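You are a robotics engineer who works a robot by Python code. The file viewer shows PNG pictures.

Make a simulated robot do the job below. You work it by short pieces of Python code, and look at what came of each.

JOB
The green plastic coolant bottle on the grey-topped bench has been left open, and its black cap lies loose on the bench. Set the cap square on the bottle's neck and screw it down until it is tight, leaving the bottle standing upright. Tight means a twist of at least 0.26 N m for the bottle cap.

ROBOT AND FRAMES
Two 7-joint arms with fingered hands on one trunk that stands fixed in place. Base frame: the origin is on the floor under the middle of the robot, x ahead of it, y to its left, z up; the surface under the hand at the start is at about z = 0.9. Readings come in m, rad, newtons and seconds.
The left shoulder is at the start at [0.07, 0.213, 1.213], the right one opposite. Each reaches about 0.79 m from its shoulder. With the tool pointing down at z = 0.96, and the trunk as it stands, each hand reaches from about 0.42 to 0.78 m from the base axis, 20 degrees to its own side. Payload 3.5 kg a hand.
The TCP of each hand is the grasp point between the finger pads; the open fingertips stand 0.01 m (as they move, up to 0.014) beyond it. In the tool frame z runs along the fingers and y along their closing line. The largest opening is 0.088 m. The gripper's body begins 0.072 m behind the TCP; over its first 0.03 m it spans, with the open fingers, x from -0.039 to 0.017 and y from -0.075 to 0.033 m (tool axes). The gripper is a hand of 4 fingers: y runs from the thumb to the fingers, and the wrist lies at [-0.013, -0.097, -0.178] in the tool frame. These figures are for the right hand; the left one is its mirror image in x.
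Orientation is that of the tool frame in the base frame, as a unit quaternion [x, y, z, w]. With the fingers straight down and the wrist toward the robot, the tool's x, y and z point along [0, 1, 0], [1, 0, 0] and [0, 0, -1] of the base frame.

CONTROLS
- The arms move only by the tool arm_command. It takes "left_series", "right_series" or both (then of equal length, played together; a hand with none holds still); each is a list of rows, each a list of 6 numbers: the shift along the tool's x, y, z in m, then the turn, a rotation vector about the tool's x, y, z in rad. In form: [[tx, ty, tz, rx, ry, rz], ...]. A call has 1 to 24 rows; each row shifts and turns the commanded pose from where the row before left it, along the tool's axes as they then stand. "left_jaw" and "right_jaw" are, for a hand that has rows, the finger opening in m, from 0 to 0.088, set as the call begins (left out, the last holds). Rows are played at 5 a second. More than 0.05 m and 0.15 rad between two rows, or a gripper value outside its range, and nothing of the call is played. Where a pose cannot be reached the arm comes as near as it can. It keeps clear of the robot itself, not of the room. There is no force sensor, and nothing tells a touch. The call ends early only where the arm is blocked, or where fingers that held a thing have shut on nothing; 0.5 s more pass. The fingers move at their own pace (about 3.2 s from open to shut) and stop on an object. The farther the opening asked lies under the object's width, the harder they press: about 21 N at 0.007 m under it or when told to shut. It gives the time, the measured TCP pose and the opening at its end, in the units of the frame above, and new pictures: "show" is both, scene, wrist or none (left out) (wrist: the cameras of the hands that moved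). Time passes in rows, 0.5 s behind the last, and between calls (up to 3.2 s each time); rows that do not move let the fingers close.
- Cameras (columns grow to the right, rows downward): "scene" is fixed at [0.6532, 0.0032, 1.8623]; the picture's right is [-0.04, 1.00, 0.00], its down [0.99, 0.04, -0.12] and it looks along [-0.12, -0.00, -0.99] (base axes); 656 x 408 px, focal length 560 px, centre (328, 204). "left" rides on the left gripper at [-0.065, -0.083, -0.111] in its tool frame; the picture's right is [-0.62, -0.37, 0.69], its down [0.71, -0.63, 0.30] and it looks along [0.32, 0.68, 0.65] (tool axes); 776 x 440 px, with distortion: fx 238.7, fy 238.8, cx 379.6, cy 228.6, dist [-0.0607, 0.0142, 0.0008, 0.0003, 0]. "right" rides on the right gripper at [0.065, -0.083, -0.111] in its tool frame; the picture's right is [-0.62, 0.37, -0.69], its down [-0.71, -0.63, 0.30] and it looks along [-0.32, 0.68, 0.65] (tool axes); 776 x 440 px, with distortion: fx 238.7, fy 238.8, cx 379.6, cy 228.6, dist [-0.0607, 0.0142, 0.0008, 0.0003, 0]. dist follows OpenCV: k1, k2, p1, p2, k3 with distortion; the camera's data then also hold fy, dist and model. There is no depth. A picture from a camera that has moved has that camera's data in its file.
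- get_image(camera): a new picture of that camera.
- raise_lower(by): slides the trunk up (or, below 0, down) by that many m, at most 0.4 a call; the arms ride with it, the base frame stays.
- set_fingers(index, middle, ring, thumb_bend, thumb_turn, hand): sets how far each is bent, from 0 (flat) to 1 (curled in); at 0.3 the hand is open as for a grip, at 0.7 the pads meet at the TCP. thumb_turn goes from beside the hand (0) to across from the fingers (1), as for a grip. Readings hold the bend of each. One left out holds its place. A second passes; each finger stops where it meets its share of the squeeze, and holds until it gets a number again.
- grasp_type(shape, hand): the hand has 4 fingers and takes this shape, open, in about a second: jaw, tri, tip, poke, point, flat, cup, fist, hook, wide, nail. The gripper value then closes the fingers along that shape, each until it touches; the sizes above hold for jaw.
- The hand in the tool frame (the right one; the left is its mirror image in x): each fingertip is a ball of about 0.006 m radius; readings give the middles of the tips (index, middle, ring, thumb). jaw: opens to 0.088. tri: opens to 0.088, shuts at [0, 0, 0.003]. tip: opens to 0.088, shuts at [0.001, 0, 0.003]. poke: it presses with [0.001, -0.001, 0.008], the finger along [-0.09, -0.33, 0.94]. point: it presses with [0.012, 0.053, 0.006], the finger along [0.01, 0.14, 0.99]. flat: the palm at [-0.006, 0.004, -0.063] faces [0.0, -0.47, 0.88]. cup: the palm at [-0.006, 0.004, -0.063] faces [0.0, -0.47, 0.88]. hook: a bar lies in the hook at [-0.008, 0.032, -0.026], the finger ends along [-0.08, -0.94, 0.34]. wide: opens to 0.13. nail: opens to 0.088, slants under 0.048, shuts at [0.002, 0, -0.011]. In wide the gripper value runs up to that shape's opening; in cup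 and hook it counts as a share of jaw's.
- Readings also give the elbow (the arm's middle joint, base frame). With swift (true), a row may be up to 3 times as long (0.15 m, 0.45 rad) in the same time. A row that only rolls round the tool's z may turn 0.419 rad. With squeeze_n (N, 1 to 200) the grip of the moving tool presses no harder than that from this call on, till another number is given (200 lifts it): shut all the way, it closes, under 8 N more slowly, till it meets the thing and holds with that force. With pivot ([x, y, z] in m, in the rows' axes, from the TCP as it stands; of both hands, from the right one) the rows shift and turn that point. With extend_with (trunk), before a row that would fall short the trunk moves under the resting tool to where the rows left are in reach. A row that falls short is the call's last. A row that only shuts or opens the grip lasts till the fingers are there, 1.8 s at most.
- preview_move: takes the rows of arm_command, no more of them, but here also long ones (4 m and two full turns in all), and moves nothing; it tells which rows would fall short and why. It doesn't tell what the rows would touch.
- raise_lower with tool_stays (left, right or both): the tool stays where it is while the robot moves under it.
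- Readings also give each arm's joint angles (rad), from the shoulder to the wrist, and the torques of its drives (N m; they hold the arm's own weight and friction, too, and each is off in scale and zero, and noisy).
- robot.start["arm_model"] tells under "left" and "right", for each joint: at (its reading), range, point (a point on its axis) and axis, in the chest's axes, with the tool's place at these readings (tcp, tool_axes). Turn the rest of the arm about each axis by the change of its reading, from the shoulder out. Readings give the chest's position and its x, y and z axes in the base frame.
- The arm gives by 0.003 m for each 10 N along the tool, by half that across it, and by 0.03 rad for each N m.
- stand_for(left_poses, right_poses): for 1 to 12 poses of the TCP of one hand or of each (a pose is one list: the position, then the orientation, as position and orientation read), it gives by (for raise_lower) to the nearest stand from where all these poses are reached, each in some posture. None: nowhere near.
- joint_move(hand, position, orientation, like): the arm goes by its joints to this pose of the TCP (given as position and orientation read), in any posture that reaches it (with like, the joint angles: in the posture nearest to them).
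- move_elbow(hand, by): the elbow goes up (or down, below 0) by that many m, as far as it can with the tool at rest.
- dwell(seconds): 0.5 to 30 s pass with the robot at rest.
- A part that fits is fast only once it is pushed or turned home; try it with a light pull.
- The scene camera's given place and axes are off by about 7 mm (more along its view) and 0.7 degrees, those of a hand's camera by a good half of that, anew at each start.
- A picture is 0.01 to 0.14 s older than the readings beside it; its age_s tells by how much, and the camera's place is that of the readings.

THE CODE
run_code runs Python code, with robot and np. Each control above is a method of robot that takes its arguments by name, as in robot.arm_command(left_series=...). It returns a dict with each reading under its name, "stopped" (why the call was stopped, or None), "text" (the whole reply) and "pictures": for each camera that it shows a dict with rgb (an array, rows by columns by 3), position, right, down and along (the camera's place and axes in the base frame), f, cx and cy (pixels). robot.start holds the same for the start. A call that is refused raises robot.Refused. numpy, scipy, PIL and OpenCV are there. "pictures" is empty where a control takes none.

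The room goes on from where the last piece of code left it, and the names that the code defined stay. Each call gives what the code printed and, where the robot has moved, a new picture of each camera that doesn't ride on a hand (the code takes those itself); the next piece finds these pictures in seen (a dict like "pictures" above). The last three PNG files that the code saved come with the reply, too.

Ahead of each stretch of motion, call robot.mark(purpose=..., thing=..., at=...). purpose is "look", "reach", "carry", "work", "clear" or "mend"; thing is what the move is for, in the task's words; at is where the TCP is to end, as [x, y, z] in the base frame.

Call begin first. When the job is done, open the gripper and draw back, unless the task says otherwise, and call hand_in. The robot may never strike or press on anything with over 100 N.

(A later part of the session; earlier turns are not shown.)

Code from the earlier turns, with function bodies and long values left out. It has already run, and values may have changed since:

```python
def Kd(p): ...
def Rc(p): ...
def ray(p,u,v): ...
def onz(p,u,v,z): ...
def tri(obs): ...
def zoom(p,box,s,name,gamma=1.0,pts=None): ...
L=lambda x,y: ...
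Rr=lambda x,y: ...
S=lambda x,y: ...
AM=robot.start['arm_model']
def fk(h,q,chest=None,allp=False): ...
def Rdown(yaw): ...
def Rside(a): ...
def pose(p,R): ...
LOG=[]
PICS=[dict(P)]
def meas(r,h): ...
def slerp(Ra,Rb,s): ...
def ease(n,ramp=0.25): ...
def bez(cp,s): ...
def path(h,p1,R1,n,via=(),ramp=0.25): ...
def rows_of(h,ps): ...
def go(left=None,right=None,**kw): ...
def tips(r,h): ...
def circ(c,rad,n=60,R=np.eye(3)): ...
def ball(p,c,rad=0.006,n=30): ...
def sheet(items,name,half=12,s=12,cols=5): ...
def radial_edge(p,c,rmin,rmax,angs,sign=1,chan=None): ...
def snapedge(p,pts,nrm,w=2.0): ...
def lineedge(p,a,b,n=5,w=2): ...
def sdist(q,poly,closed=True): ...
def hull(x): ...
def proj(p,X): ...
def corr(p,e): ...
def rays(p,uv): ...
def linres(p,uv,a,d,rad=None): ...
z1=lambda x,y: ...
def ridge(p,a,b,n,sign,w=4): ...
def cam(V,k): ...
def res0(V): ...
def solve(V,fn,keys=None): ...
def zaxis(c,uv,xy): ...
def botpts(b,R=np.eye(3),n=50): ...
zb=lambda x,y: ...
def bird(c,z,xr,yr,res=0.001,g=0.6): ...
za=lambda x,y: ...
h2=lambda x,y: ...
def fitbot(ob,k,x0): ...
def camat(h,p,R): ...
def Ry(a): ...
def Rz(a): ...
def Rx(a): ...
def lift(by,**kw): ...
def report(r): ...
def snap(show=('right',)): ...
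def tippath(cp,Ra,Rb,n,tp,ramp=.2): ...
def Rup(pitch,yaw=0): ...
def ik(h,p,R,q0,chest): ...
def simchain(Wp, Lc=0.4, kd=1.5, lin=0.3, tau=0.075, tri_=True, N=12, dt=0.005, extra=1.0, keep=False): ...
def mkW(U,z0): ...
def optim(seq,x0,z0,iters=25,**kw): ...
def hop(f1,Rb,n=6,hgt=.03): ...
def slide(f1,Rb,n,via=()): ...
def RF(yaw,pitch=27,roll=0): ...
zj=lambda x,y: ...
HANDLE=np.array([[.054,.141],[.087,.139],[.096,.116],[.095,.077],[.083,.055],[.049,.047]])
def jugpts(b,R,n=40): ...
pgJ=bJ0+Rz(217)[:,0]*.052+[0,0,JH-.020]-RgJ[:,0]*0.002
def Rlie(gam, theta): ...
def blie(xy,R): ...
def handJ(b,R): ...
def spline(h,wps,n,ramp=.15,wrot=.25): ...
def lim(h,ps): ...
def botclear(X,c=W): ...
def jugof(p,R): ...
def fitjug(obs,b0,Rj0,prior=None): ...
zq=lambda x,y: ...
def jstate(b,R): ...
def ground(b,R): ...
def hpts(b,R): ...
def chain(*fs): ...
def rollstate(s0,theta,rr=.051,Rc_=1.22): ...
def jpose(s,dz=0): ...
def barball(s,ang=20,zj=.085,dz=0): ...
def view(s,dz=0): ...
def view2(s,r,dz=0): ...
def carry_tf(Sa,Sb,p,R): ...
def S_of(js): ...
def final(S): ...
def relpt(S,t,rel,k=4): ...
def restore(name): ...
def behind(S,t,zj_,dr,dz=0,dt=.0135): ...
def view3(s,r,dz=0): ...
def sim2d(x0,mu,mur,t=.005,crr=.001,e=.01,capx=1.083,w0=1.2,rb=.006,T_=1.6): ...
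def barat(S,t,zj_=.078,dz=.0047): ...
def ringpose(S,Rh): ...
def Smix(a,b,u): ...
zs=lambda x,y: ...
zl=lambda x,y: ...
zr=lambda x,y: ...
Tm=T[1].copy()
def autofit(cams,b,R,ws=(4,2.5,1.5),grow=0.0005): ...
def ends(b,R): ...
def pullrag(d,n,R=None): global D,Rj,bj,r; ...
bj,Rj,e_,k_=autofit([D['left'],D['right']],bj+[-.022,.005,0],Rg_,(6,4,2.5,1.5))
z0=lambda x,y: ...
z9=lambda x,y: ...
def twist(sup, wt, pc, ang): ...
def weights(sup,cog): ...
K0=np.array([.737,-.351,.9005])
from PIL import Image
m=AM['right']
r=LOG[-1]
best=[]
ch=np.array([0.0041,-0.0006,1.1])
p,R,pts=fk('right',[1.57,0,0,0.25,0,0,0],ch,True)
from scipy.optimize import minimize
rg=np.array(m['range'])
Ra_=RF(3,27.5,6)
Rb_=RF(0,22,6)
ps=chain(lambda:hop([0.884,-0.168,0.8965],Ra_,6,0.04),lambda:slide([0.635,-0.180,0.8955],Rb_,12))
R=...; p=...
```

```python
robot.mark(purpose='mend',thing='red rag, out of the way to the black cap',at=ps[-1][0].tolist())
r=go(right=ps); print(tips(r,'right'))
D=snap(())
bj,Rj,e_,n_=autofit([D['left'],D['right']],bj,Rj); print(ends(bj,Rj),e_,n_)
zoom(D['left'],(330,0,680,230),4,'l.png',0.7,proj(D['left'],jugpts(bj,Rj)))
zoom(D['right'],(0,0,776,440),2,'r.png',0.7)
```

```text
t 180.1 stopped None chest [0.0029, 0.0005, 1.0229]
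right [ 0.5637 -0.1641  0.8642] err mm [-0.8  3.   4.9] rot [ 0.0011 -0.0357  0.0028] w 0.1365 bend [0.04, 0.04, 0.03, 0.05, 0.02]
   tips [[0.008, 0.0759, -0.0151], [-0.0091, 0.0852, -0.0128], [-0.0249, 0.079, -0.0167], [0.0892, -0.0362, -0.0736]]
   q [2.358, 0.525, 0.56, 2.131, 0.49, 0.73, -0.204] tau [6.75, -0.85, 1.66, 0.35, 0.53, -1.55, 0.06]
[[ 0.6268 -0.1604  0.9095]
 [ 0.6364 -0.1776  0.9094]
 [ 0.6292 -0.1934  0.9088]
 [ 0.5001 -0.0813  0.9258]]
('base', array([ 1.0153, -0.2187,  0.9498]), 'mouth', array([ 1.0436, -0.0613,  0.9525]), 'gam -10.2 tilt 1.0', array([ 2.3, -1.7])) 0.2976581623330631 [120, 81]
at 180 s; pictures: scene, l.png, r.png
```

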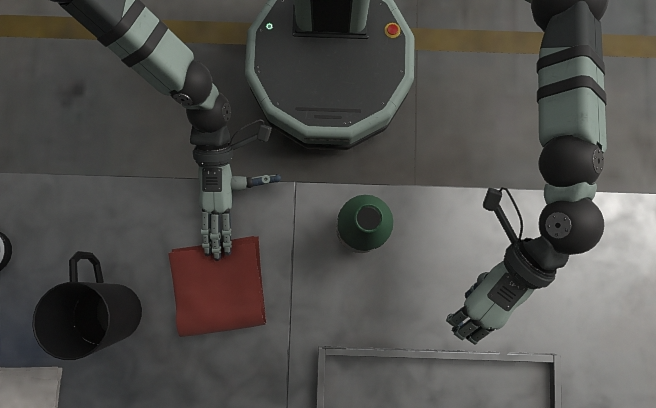

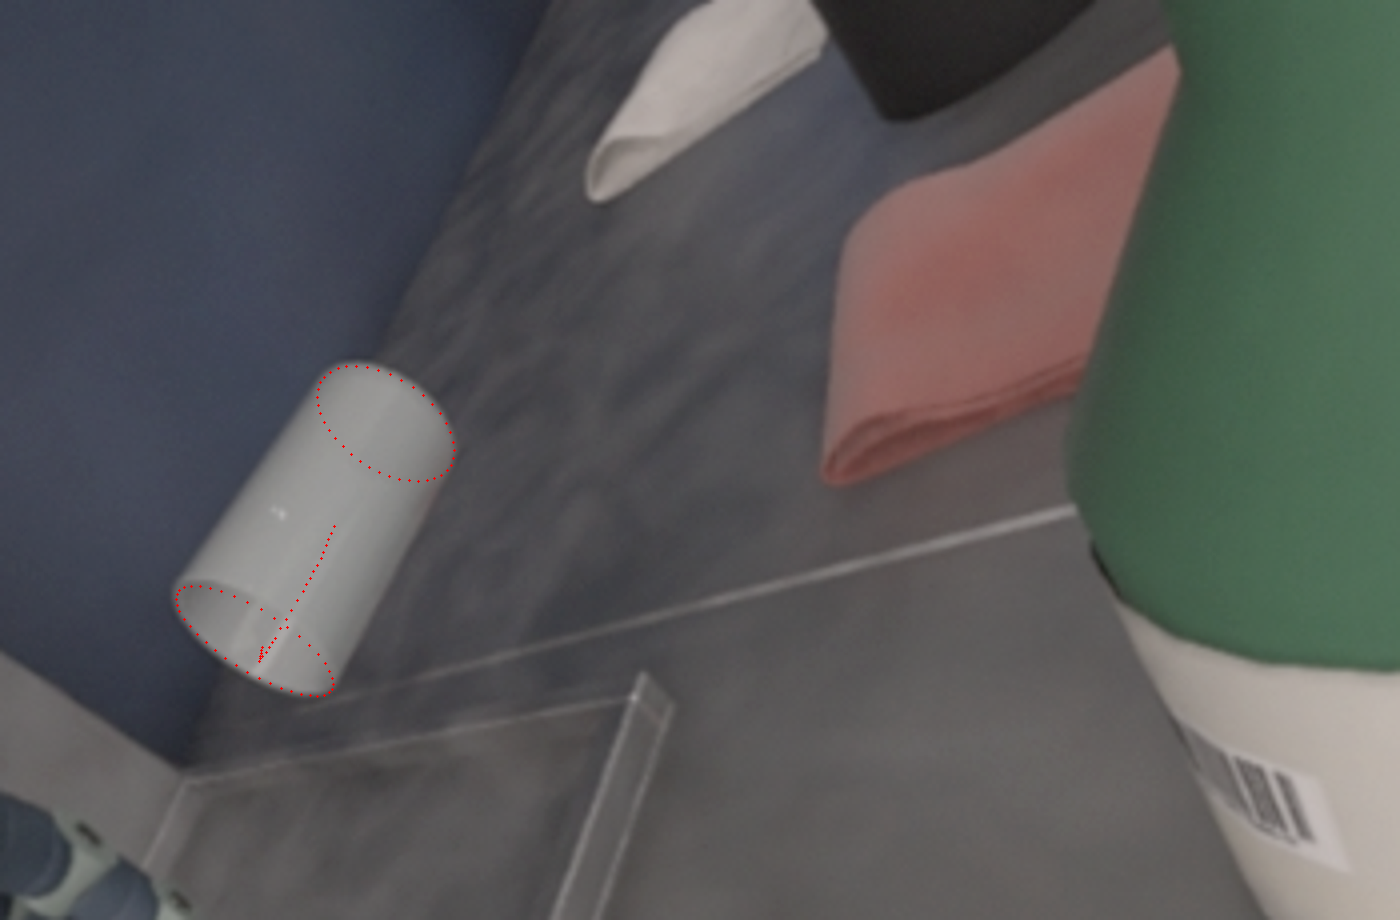

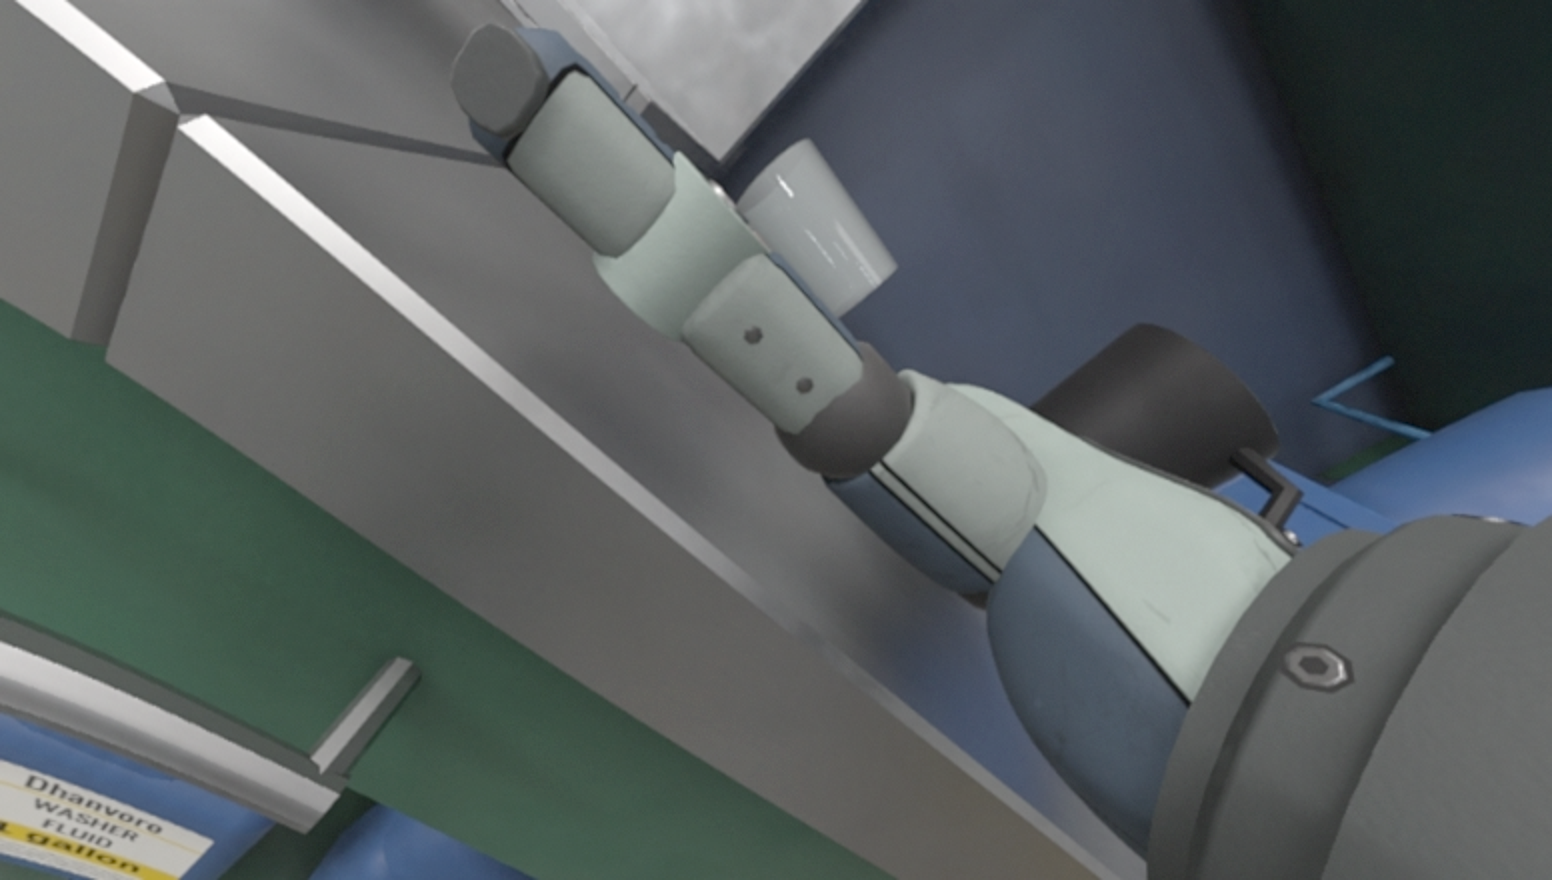

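```python
def rimpose(C,yaw,pitch,dz=0.145,rr=0.052):
    u=np.array([np.cos(np.radians(yaw)),np.sin(np.radians(yaw)),0]); return np.array([C[0],C[1],0.9005+dz])-rr*u,RF(yaw,pitch)
def feas(p,R,cz,q0=None):
    best=None
    for q_ in ([q0] if q0 is not None else [])+[np.array([2.3,.4,.5,1.2,0,0,-.3]),np.array([2.0,.8,1.2,1.2,0.3,-.5,-1.])]:
        q,e=ik('right',p,R,q_,np.array([.004,0,cz]))
        if best is None or e<best[1]: best=(q,e)
        if e<.004: break
    return best
for cz in (1.10,1.2,1.3):
  for pitch in (0,15):
    for C in (K0[:2],(0.62,-0.32),(0.57,-0.32)):
        ok=[y for y in range(-100,131,10) if feas(*rimpose(C,y,pitch),cz)[1]<.004]
        print(cz,pitch,np.round(C,2),ok[:1],ok[-1:])
for C in (K0[:2],(0.68,-0.33),(0.62,-0.32),(0.57,-0.32)):
    ok=[y for y in range(-100,131,10) if feas(*rimpose(C,y,55),1.10)[1]<.004]; print('p55',np.round(C,2),ok)
```

```text
1.1 0 [ 0.74 -0.35] [-60] [20]
1.1 0 [ 0.62 -0.32] [-100] [70]
1.1 0 [ 0.57 -0.32] [-100] [90]
1.1 15 [ 0.74 -0.35] [-60] [30]
1.1 15 [ 0.62 -0.32] [-100] [70]
1.1 15 [ 0.57 -0.32] [-90] [80]
1.2 0 [ 0.74 -0.35] [-60] [30]
1.2 0 [ 0.62 -0.32] [-100] [80]
1.2 0 [ 0.57 -0.32] [-100] [100]
1.2 15 [ 0.74 -0.35] [-70] [40]
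1.2 15 [ 0.62 -0.32] [-100] [70]
1.2 15 [ 0.57 -0.32] [-90] [90]
1.3 0 [ 0.74 -0.35] [-60] [30]
1.3 0 [ 0.62 -0.32] [-100] [70]
1.3 0 [ 0.57 -0.32] [-100] [90]
1.3 15 [ 0.74 -0.35] [-60] [30]
1.3 15 [ 0.62 -0.32] [-100] [70]
1.3 15 [ 0.57 -0.32] [-100] [80]
p55 [ 0.74 -0.35] [-70, -60, -50, -40, -30, -20, -10, 0, 10, 20, 30, 40]
p55 [ 0.68 -0.33] [-80, -60, -50, -40, -30, -20, -10, 0, 10, 20, 30, 40, 50]
p55 [ 0.62 -0.32] [-50, -40, -30, -20, -10, 0, 10, 20, 30, 40, 50, 60, 70]
p55 [ 0.57 -0.32] [-50, -40, -30, -20, -10, 0, 10, 20, 30, 40, 50, 60, 70, 80]
at 180 s; pictures: none, as the robot has not moved
```

```python
robot.mark(purpose='mend',thing='black jug, as a rake for the black cap',at=[0.70,-0.31,1.045])
r=lift(0.05); print(tips(r,'right'))
def prev(h,ps):
    t=robot.preview_move(**{h+'_series':rows_of(h,ps)})['text']; return t[:t.find(h+' fingertips')][:500]
for pitch in (20,35,55):
    for (y0,y1,C1) in ((-55,62,(0.63,-0.32)),(-65,50,(0.68,-0.33)),(-45,75,(0.59,-0.33)),(30,-90,(0.62,-0.32))):
        hb=(188+y1-y0+180)%360-180
        ps=[(np.array([0.6,-0.22,1.05]),RF(y0/2,pitch)),rimpose(K0,y0,pitch)]
        ps+=[rimpose(K0[:2]+(np.array(C1)-K0[:2])*s,y0+(y1-y0)*s,pitch) for s in (.25,.5,.75,1)]
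        ps+=[rimpose(C1,y1+(hb-y1)*s,pitch) for s in (.33,.66,1)]+[rimpose((0.83,-0.3),0,pitch)]
        print(pitch,y0,y1,C1,hb,prev('right',ps))
```

```text
t 181.3 stopped None chest [0.0031, 0.0004, 1.0729]
right [ 0.5619 -0.1643  0.9078] err mm [0. 0. 0.] rot [ 0.0007 -0.008  -0.0015] w 0.1357 bend [0.06, 0.08, 0.08, 0.05, 0.02]
   tips [[0.0077, 0.0742, -0.0124], [-0.0088, 0.0811, -0.0096], [-0.0264, 0.0754, -0.0134], [0.0892, -0.0362, -0.0736]]
   q [2.349, 0.532, 0.565, 2.131, 0.501, 0.709, -0.202] tau [11.64, -0.67, 4.83, -2.15, -0.23, 0.58, 0.03]
[[ 0.6257 -0.1609  0.9482]
 [ 0.6332 -0.1773  0.9465]
 [ 0.6264 -0.1949  0.946 ]
 [ 0.5004 -0.0813  0.9711]]
20 -55 62 (0.63, -0.32) -55 every row is in reach

20 -65 50 (0.68, -0.33) -57 every row is in reach

20 -45 75 (0.59, -0.33) -52 every row is in reach

20 30 -90 (0.62, -0.32) 68 every row is in reach

35 -55 62 (0.63, -0.32) -55 every row is in reach

35 -65 50 (0.68, -0.33) -57 every row is in reach

35 -45 75 (0.59, -0.33) -52 right hand would fall short: row 6 (row 6: the arm would meet the robot's body; short by 0.002 m and 0.07 rad; another posture of the arm reaches the last pose; with extend_with the robot looks for a place from which the rows are in reach)

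35 30 -90 (0.62, -0.32) 68 right hand would fall short: row 6, 7 (row 6: the arm would meet the robot's body; short by 0.008 m and 0.262 rad; another posture of the arm reaches the last pose; with extend_with the robot looks for a place from which the rows are in reach)

55 -55 62 (0.63, -0.32) -55 right hand would fall short: row 9 (row 9: joint 6 at its end (1 is at the shoulder); short by 0.005 m and 0.105 rad; another posture of the arm reaches the last pose; with extend_with the robot looks for a place from which the rows are in reach)

55 -65 50 (0.68, -0.33) -57 right hand would fall short: row 2, 8 (row 2: the arm can't take that pose from this posture; short by 0.007 m and 0.035 rad; another posture of the arm reaches the last pose; with extend_with the robot looks for a place from which the rows are in reach)

55 -45 75 (0.59, -0.33) -52 right hand would fall short: row 6, 9 (row 6: the arm would meet the robot's body; short by 0.005 m and 0.192 rad; another posture of the arm reaches the last pose; with extend_with the robot looks for a place from which the rows are in reach)

55 30 -90 (0.62, -0.32) 68 right hand would fall short: row 6, 7 (row 6: the arm would meet the robot's body; short by 0.015 m and 0.524 rad; another posture of the arm reaches the last pose; with extend_with the robot looks for a place from which the rows are in reach)
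at 181 s; pictures: scene
```

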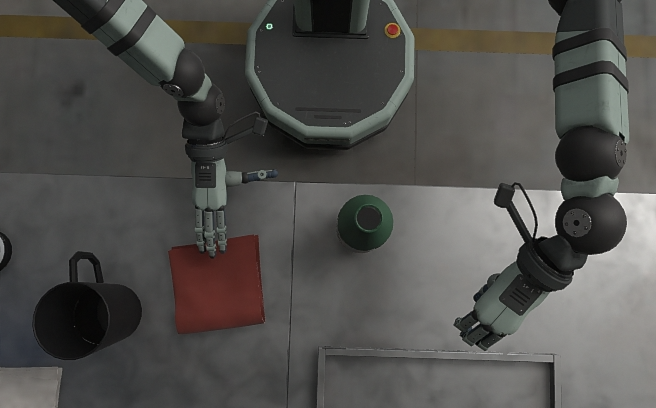

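```python
print(pgJ)
def rimpose(C,yaw,pitch,dz=0.143,rr=0.052,sx=0.008):
    u=np.array([np.cos(np.radians(yaw)),np.sin(np.radians(yaw)),0]); R=RF(yaw,pitch); return np.array([C[0],C[1],0.9005+dz])-rr*u+sx*R[:,0],R
G1=rimpose(K0,-57,20)
ps=path('right',G1[0]+[-0.005,0.008,0.065],G1[1],11,via=[np.array([0.57,-0.17,1.06]),np.array([0.65,-0.24,1.12])])
print(lim('right',ps),prev('right',ps))
r=go(right=ps)
r=robot.grasp_type(shape='jaw',hand='right'); LOG.append(r); report(r)
D=snap(())
zoom(D['right'],(0,0,776,440),2,'r.png',0.55,proj(D['right'],jugpts(K0,Rz(188))))
zoom(D['scene'],(0,200,300,408),4,'s.png',0.6,proj(D['scene'],jugpts(K0,Rz(188))))
```

```text
[0.6097 0.5941 1.0405]
(np.float64(0.038), np.float64(0.121)) every row is in reach

t 184.9 stopped None chest [0.0051, -0.0002, 1.0738]
right [ 0.707  -0.2954  1.1083] err mm [-3.4 -0.4 -0.2] rot [ 0.0011 -0.0062 -0.0047] w 0.1357 bend [0.06, 0.08, 0.08, 0.05, 0.02]
   tips [[0.0077, 0.0742, -0.0124], [-0.009, 0.0797, -0.0077], [-0.0264, 0.0754, -0.0134], [0.0892, -0.0362, -0.0736]]
   q [2.004, -0.222, -0.377, 0.363, 0.885, -0.986, 0.241] tau [17.07, 1.62, -1.63, -4.68, 0.39, 0.7, 0.03]
t 185.8 stopped None chest [0.0051, -0.0002, 1.0738]
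right [ 0.707  -0.2953  1.1084] err mm [-3.4 -0.3 -0.1] rot [ 0.0011 -0.0062 -0.0047] w 0.0864 bend [0.3, 0.29, 0.28, 0.34, 0.91]
   tips [[0.0048, 0.0498, 0.002], [-0.0086, 0.0519, 0.0033], [-0.023, 0.0534, -0.0012], [0.0078, -0.0521, 0.0008]]
   q [2.002, -0.222, -0.377, 0.361, 0.885, -0.988, 0.243] tau [16.57, 1.46, -1.6, -4.91, 0.32, 0.6, 0.02]
at 186 s; pictures: scene, r.png, s.png
```

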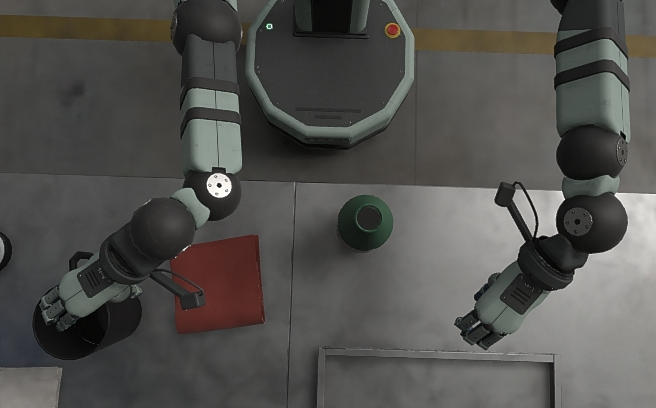

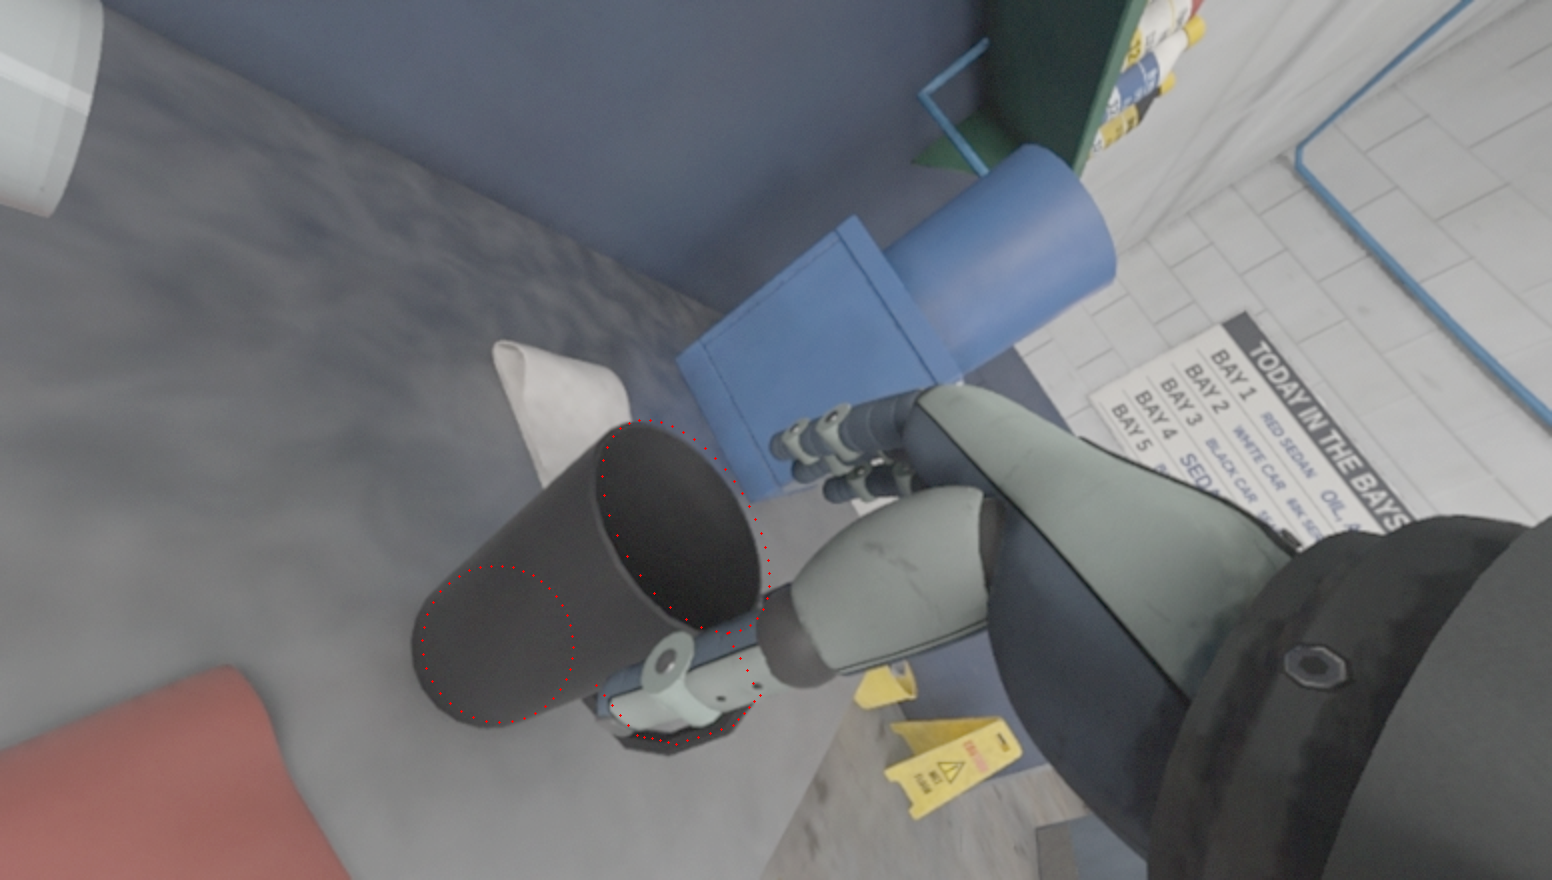

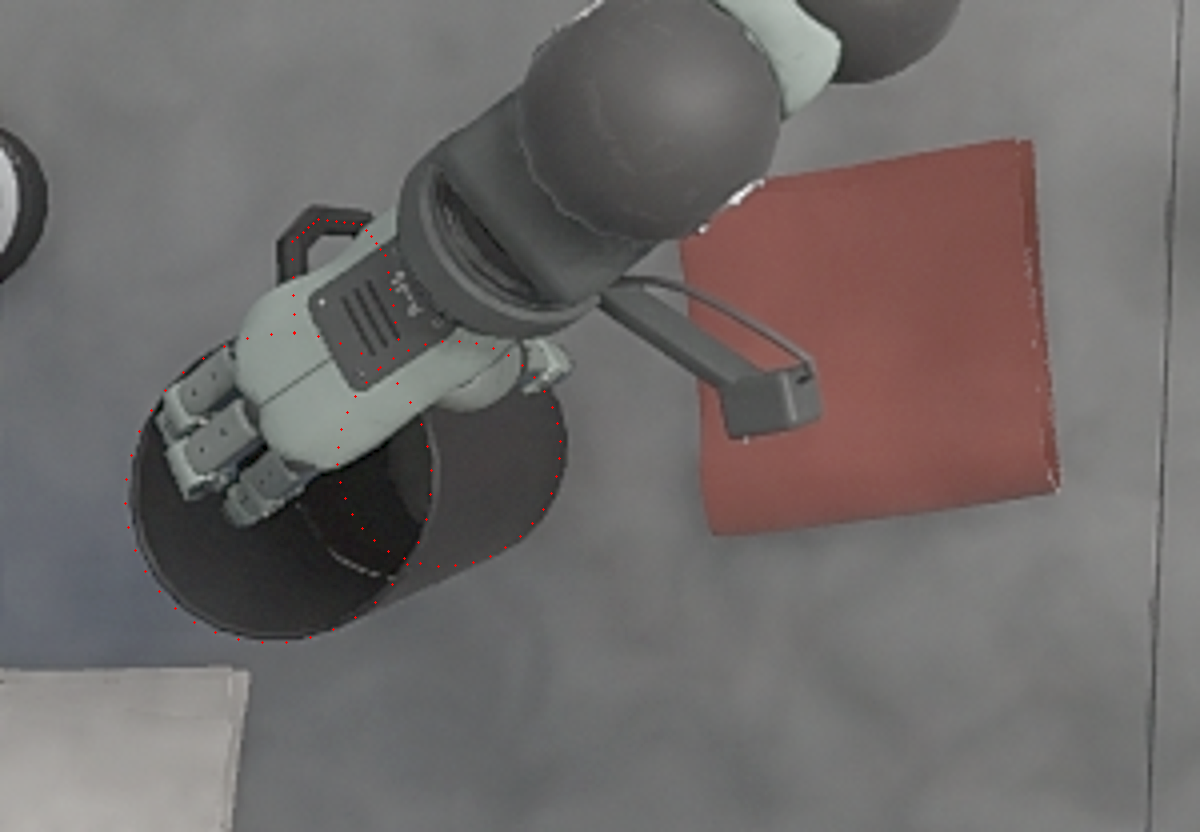

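```python
KPIC=[len(PICS)-1]
G1=rimpose(K0,-57,20,dz=0.140)
ps=path('right',*G1,7)
print(lim('right',ps),prev('right',ps))
r=go(right=ps,right_jaw=0.026,squeeze_n=18)
D=snap(()); KPIC.append(len(PICS)-1)
zoom(D['right'],(100,140,500,440),4,'r0.png',0.55,proj(D['right'],jugpts(K0,Rz(188))))
print(tips(r,'right'), np.linalg.norm((tips(r,'right')-K0)[:,:2],axis=1))
```

```text
(np.float64(0.013), np.float64(0.0)) every row is in reach

t 187.6 stopped None chest [0.0052, -0.0002, 1.0738]
right [ 0.7149 -0.3045  1.0406] err mm [-0.5 -1.5  0.1] rot [ 0.0011 -0.0062 -0.0047] w 0.0259 bend [0.59, 0.58, 0.58, 0.58, 1.0]
   tips [[0.0056, 0.0188, 0.0027], [-0.0092, 0.0189, 0.0027], [-0.0233, 0.0199, -0.0003], [-0.0004, -0.0197, 0.0017]]
   q [1.941, -0.185, -0.094, 0.415, 1.045, -0.686, 0.152] tau [16.97, 1.65, -1.07, -5.33, 0.26, 0.69, 0.07]
[[ 0.7296 -0.3171  1.0446]
 [ 0.7172 -0.3252  1.0445]
 [ 0.7053 -0.3328  1.0476]
 [ 0.7049 -0.2896  1.0322]] [0.0347 0.0325 0.0366 0.0693]
at 188 s; pictures: scene, r0.png
```

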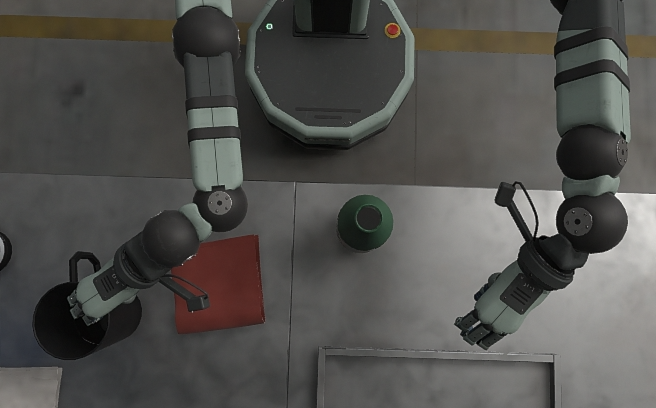

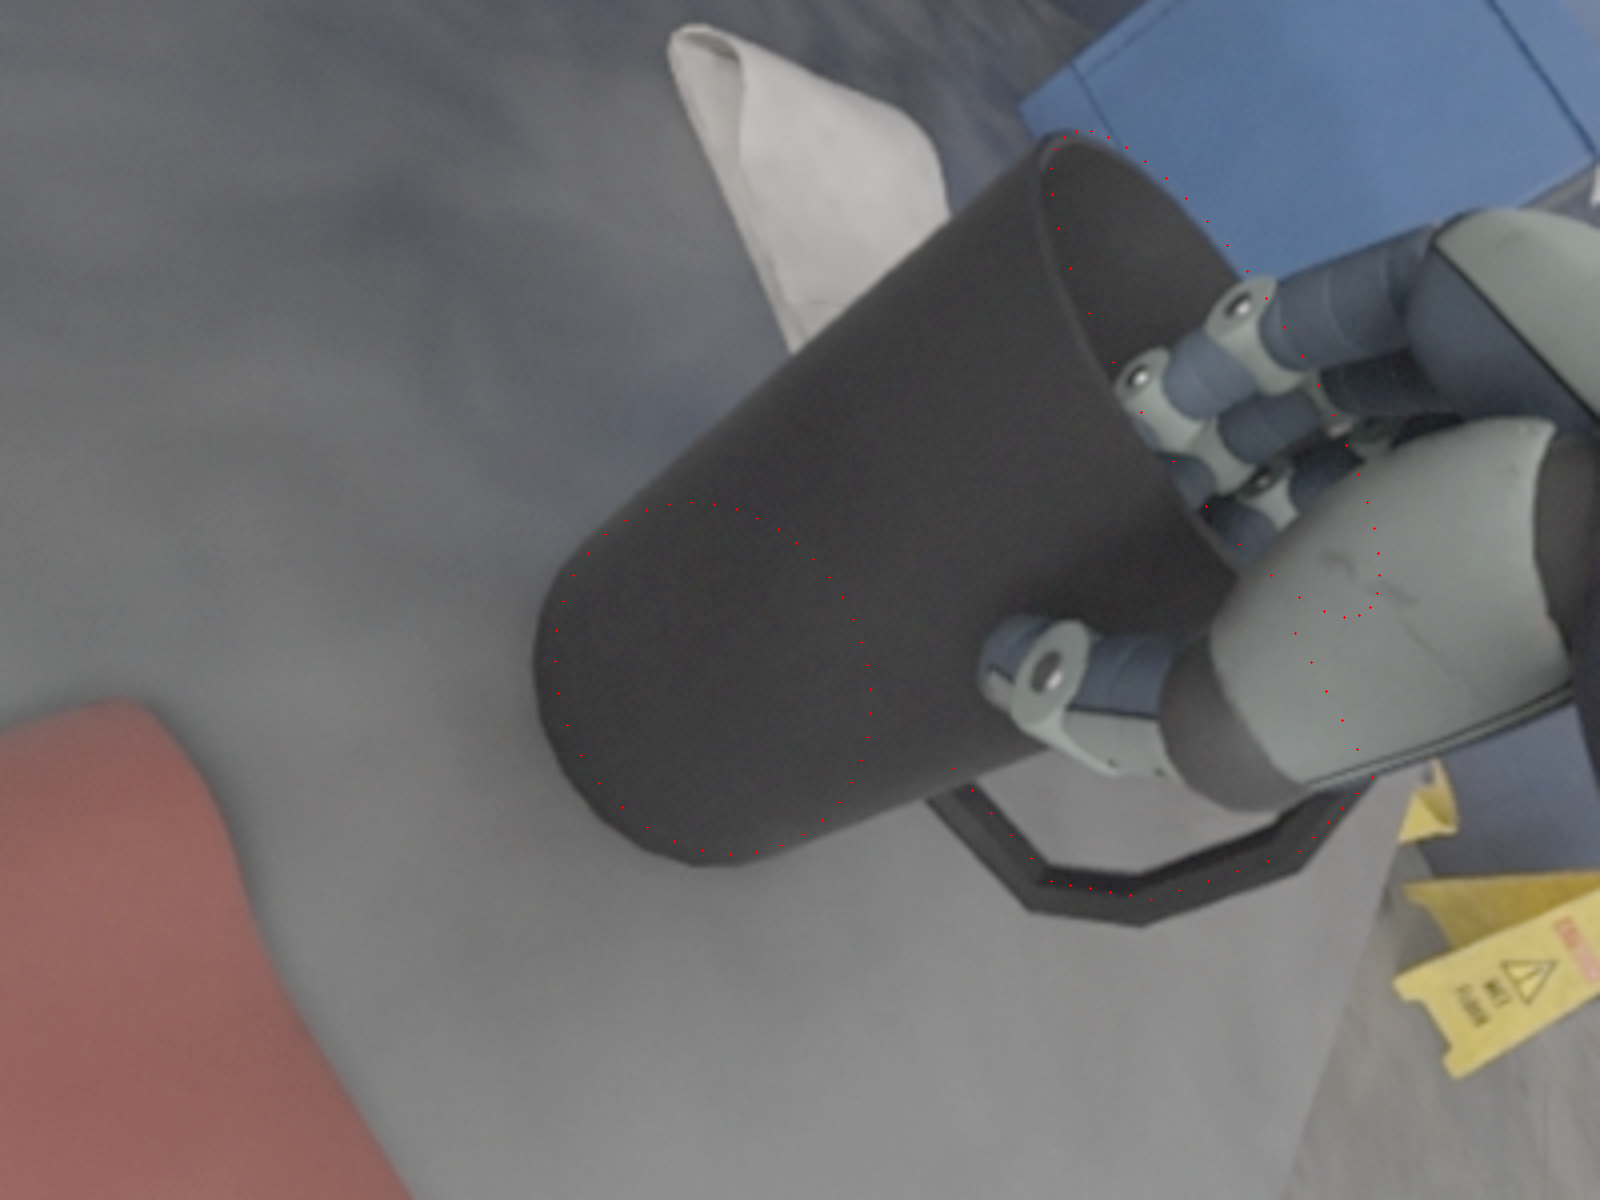

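```python
r=go(right=[G1],right_jaw=0.0,squeeze_n=18)
D0=snap(())
ps=path('right',G1[0]+[-.002,0,.010],G1[1],3)
r=go(right=ps)
D=snap(())
a=zoom(D0['right'],(180,140,480,400),3,None,0.55,proj(D0['right'],jugpts(K0,Rz(188))))
b=zoom(D['right'],(180,140,480,400),3,None,0.55,proj(D['right'],jugpts(K0,Rz(188))))
Image.fromarray(np.hstack([a,b])).save('r.png')
zoom(D['left'],(400,0,700,160),4,'l.png',0.6,proj(D['left'],jugpts(K0,Rz(188))))
```

```text
t 189.3 stopped None chest [0.0056, -0.0001, 1.0738]
right [ 0.7152 -0.3042  1.0403] err mm [-0.2 -1.2 -0.2] rot [ 0.0023 -0.0034 -0.003 ] w 0.0007 bend [0.7, 0.71, 0.7, 0.68, 1.0]
   tips [[0.0046, 0.0045, 0.0033], [-0.0089, 0.004, 0.0033], [-0.023, 0.0055, 0.0007], [0.0003, -0.0083, 0.0015]]
   q [1.941, -0.183, -0.094, 0.415, 1.044, -0.689, 0.15] tau [18.07, 1.17, -0.93, -5.4, 0.53, 0.88, 0.02]
t 190.4 stopped None chest [0.0053, -0.0003, 1.0731]
right [ 0.7131 -0.3047  1.0494] err mm [-0.3 -1.7 -1.1] rot [ 0.0067 -0.0045 -0.0044] w 0.0003 bend [0.7, 0.71, 0.7, 0.67, 1.0]
   tips [[0.0069, 0.0028, 0.0032], [-0.0079, 0.0018, 0.0022], [-0.0233, 0.0045, -0.0002], [0.0016, -0.0086, 0.0022]]
   q [1.962, -0.183, -0.093, 0.422, 1.049, -0.7, 0.14] tau [19.07, 0.92, -2.21, -6.75, 0.28, 1.39, 0.07]
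at 190 s; pictures: scene, r.png, l.png
```

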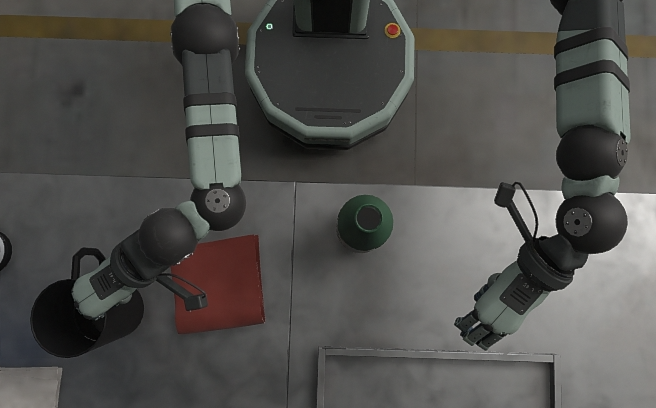

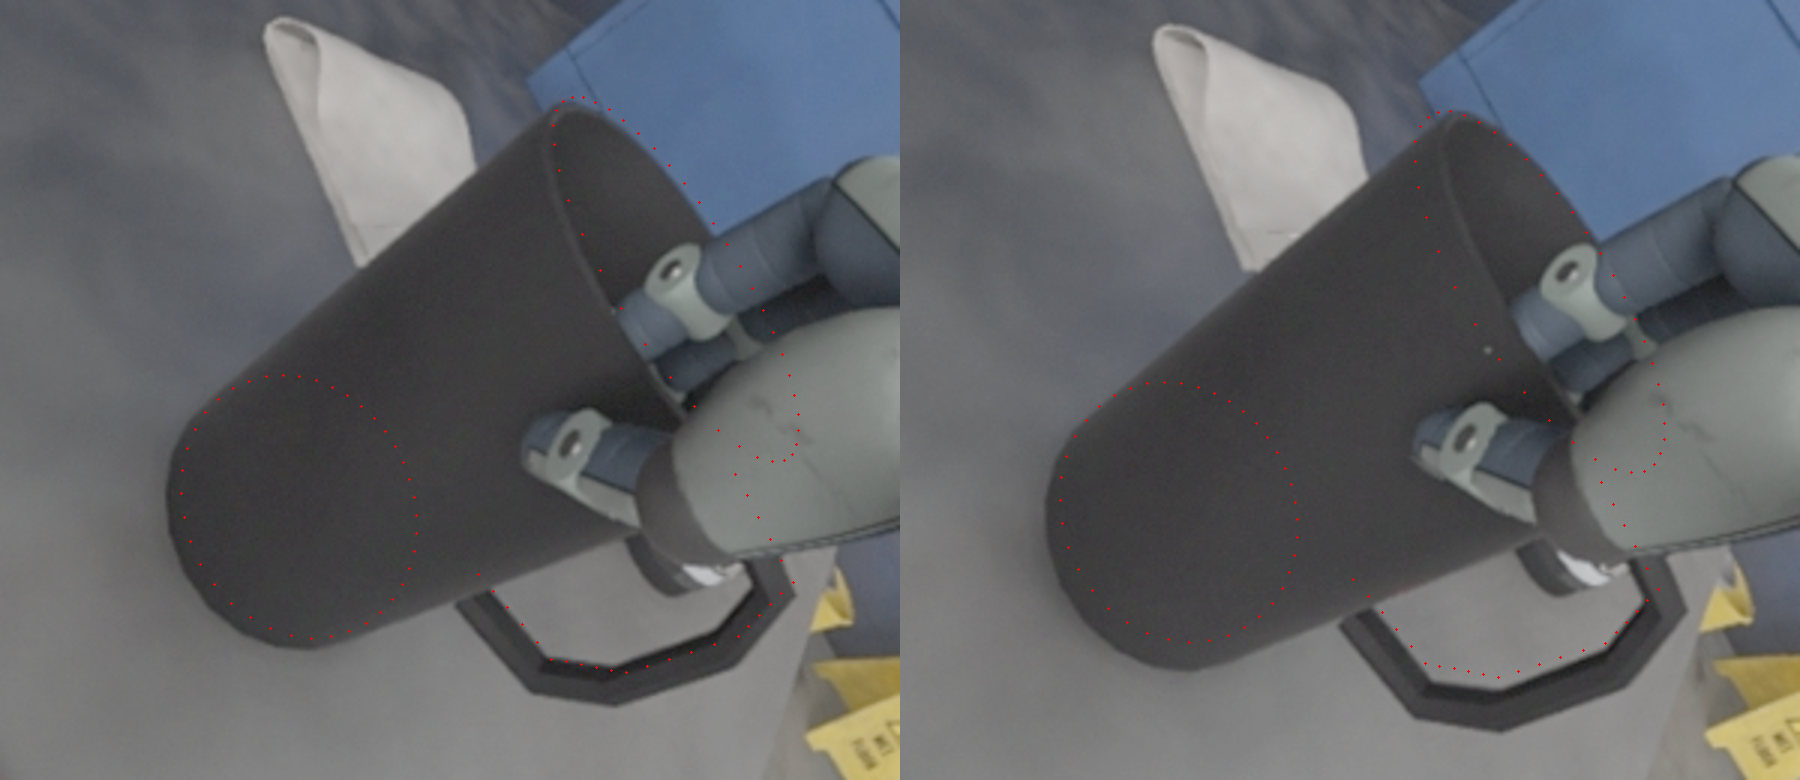

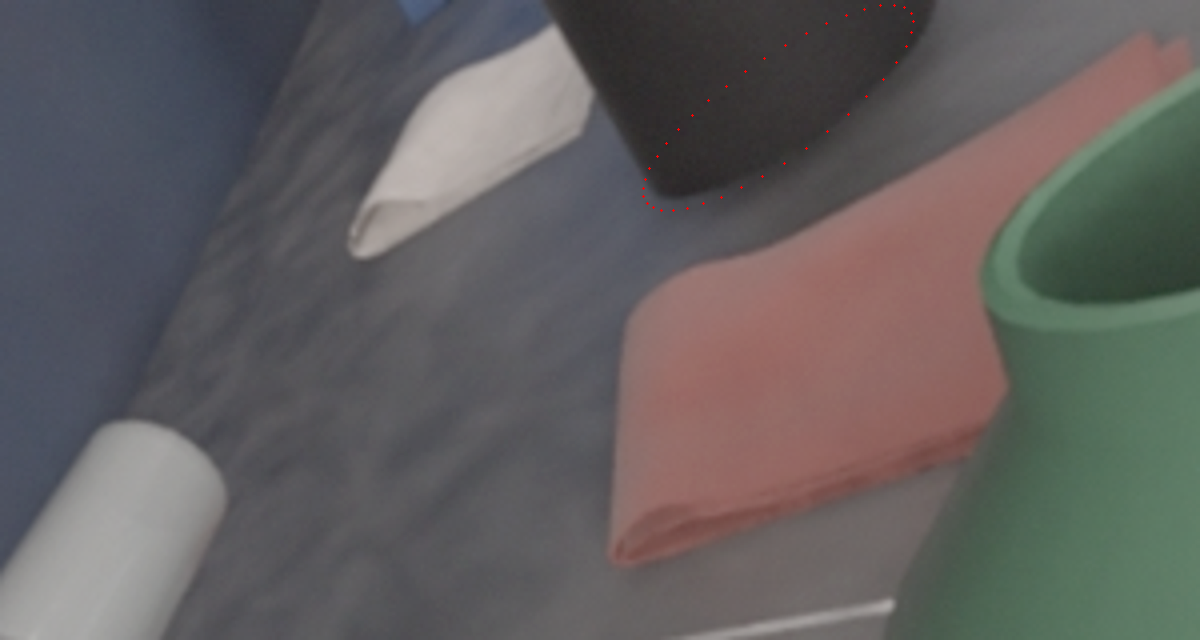

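```python
K1=np.array([0.645,-0.335])
ps=[]
n=20
for s in ease(n,.15):
    p,R=rimpose(K0[:2]+(K1-K0[:2])*s,-57+(64+57)*s,20,dz=0.150); ps.append((p+np.array([-.002,0,0])*(1-s),R))
ps+=[(ps[-1][0]+[0,0,-0.005],ps[-1][1]),(ps[-1][0]+[0,0,-0.009],ps[-1][1])]
print(lim('right',ps),prev('right',ps))
if 'every row' in prev('right',ps):
    robot.mark(purpose='mend',thing='black jug, as a rake for the black cap',at=ps[-1][0].tolist())
    r=go(right=ps)
    D=snap(())
    zoom(D['right'],(180,140,480,400),3,'r.png',0.55,proj(D['right'],jugpts(np.r_[K1,.9005],Rz(-47))))
    zoom(D['scene'],(0,150,300,358),4,'s.png',0.6,proj(D['scene'],jugpts(np.r_[K1,.9005],Rz(-47))))
```

```text
(np.float64(0.011), np.float64(0.124)) every row is in reach

t 195.3 stopped None chest [0.0049, -0.0011, 1.0736]
right [ 0.6118 -0.3828  1.0419] err mm [-3.2 -4.6  0.4] rot [ 0.0004 -0.0078 -0.0147] w 0.0 bend [0.71, 0.72, 0.7, 0.68, 1.0]
   tips [[0.0054, 0.003, 0.0034], [-0.0107, 0.0019, 0.0006], [-0.0233, 0.004, 0.0011], [-0.0022, -0.0084, 0.0023]]
   q [2.033, 0.791, 0.721, 0.593, -0.157, -1.452, -1.349] tau [13.66, -3.72, 4.1, -3.22, -0.55, 0.1, 0.01]
at 195 s; pictures: scene, r.png, s.png
```

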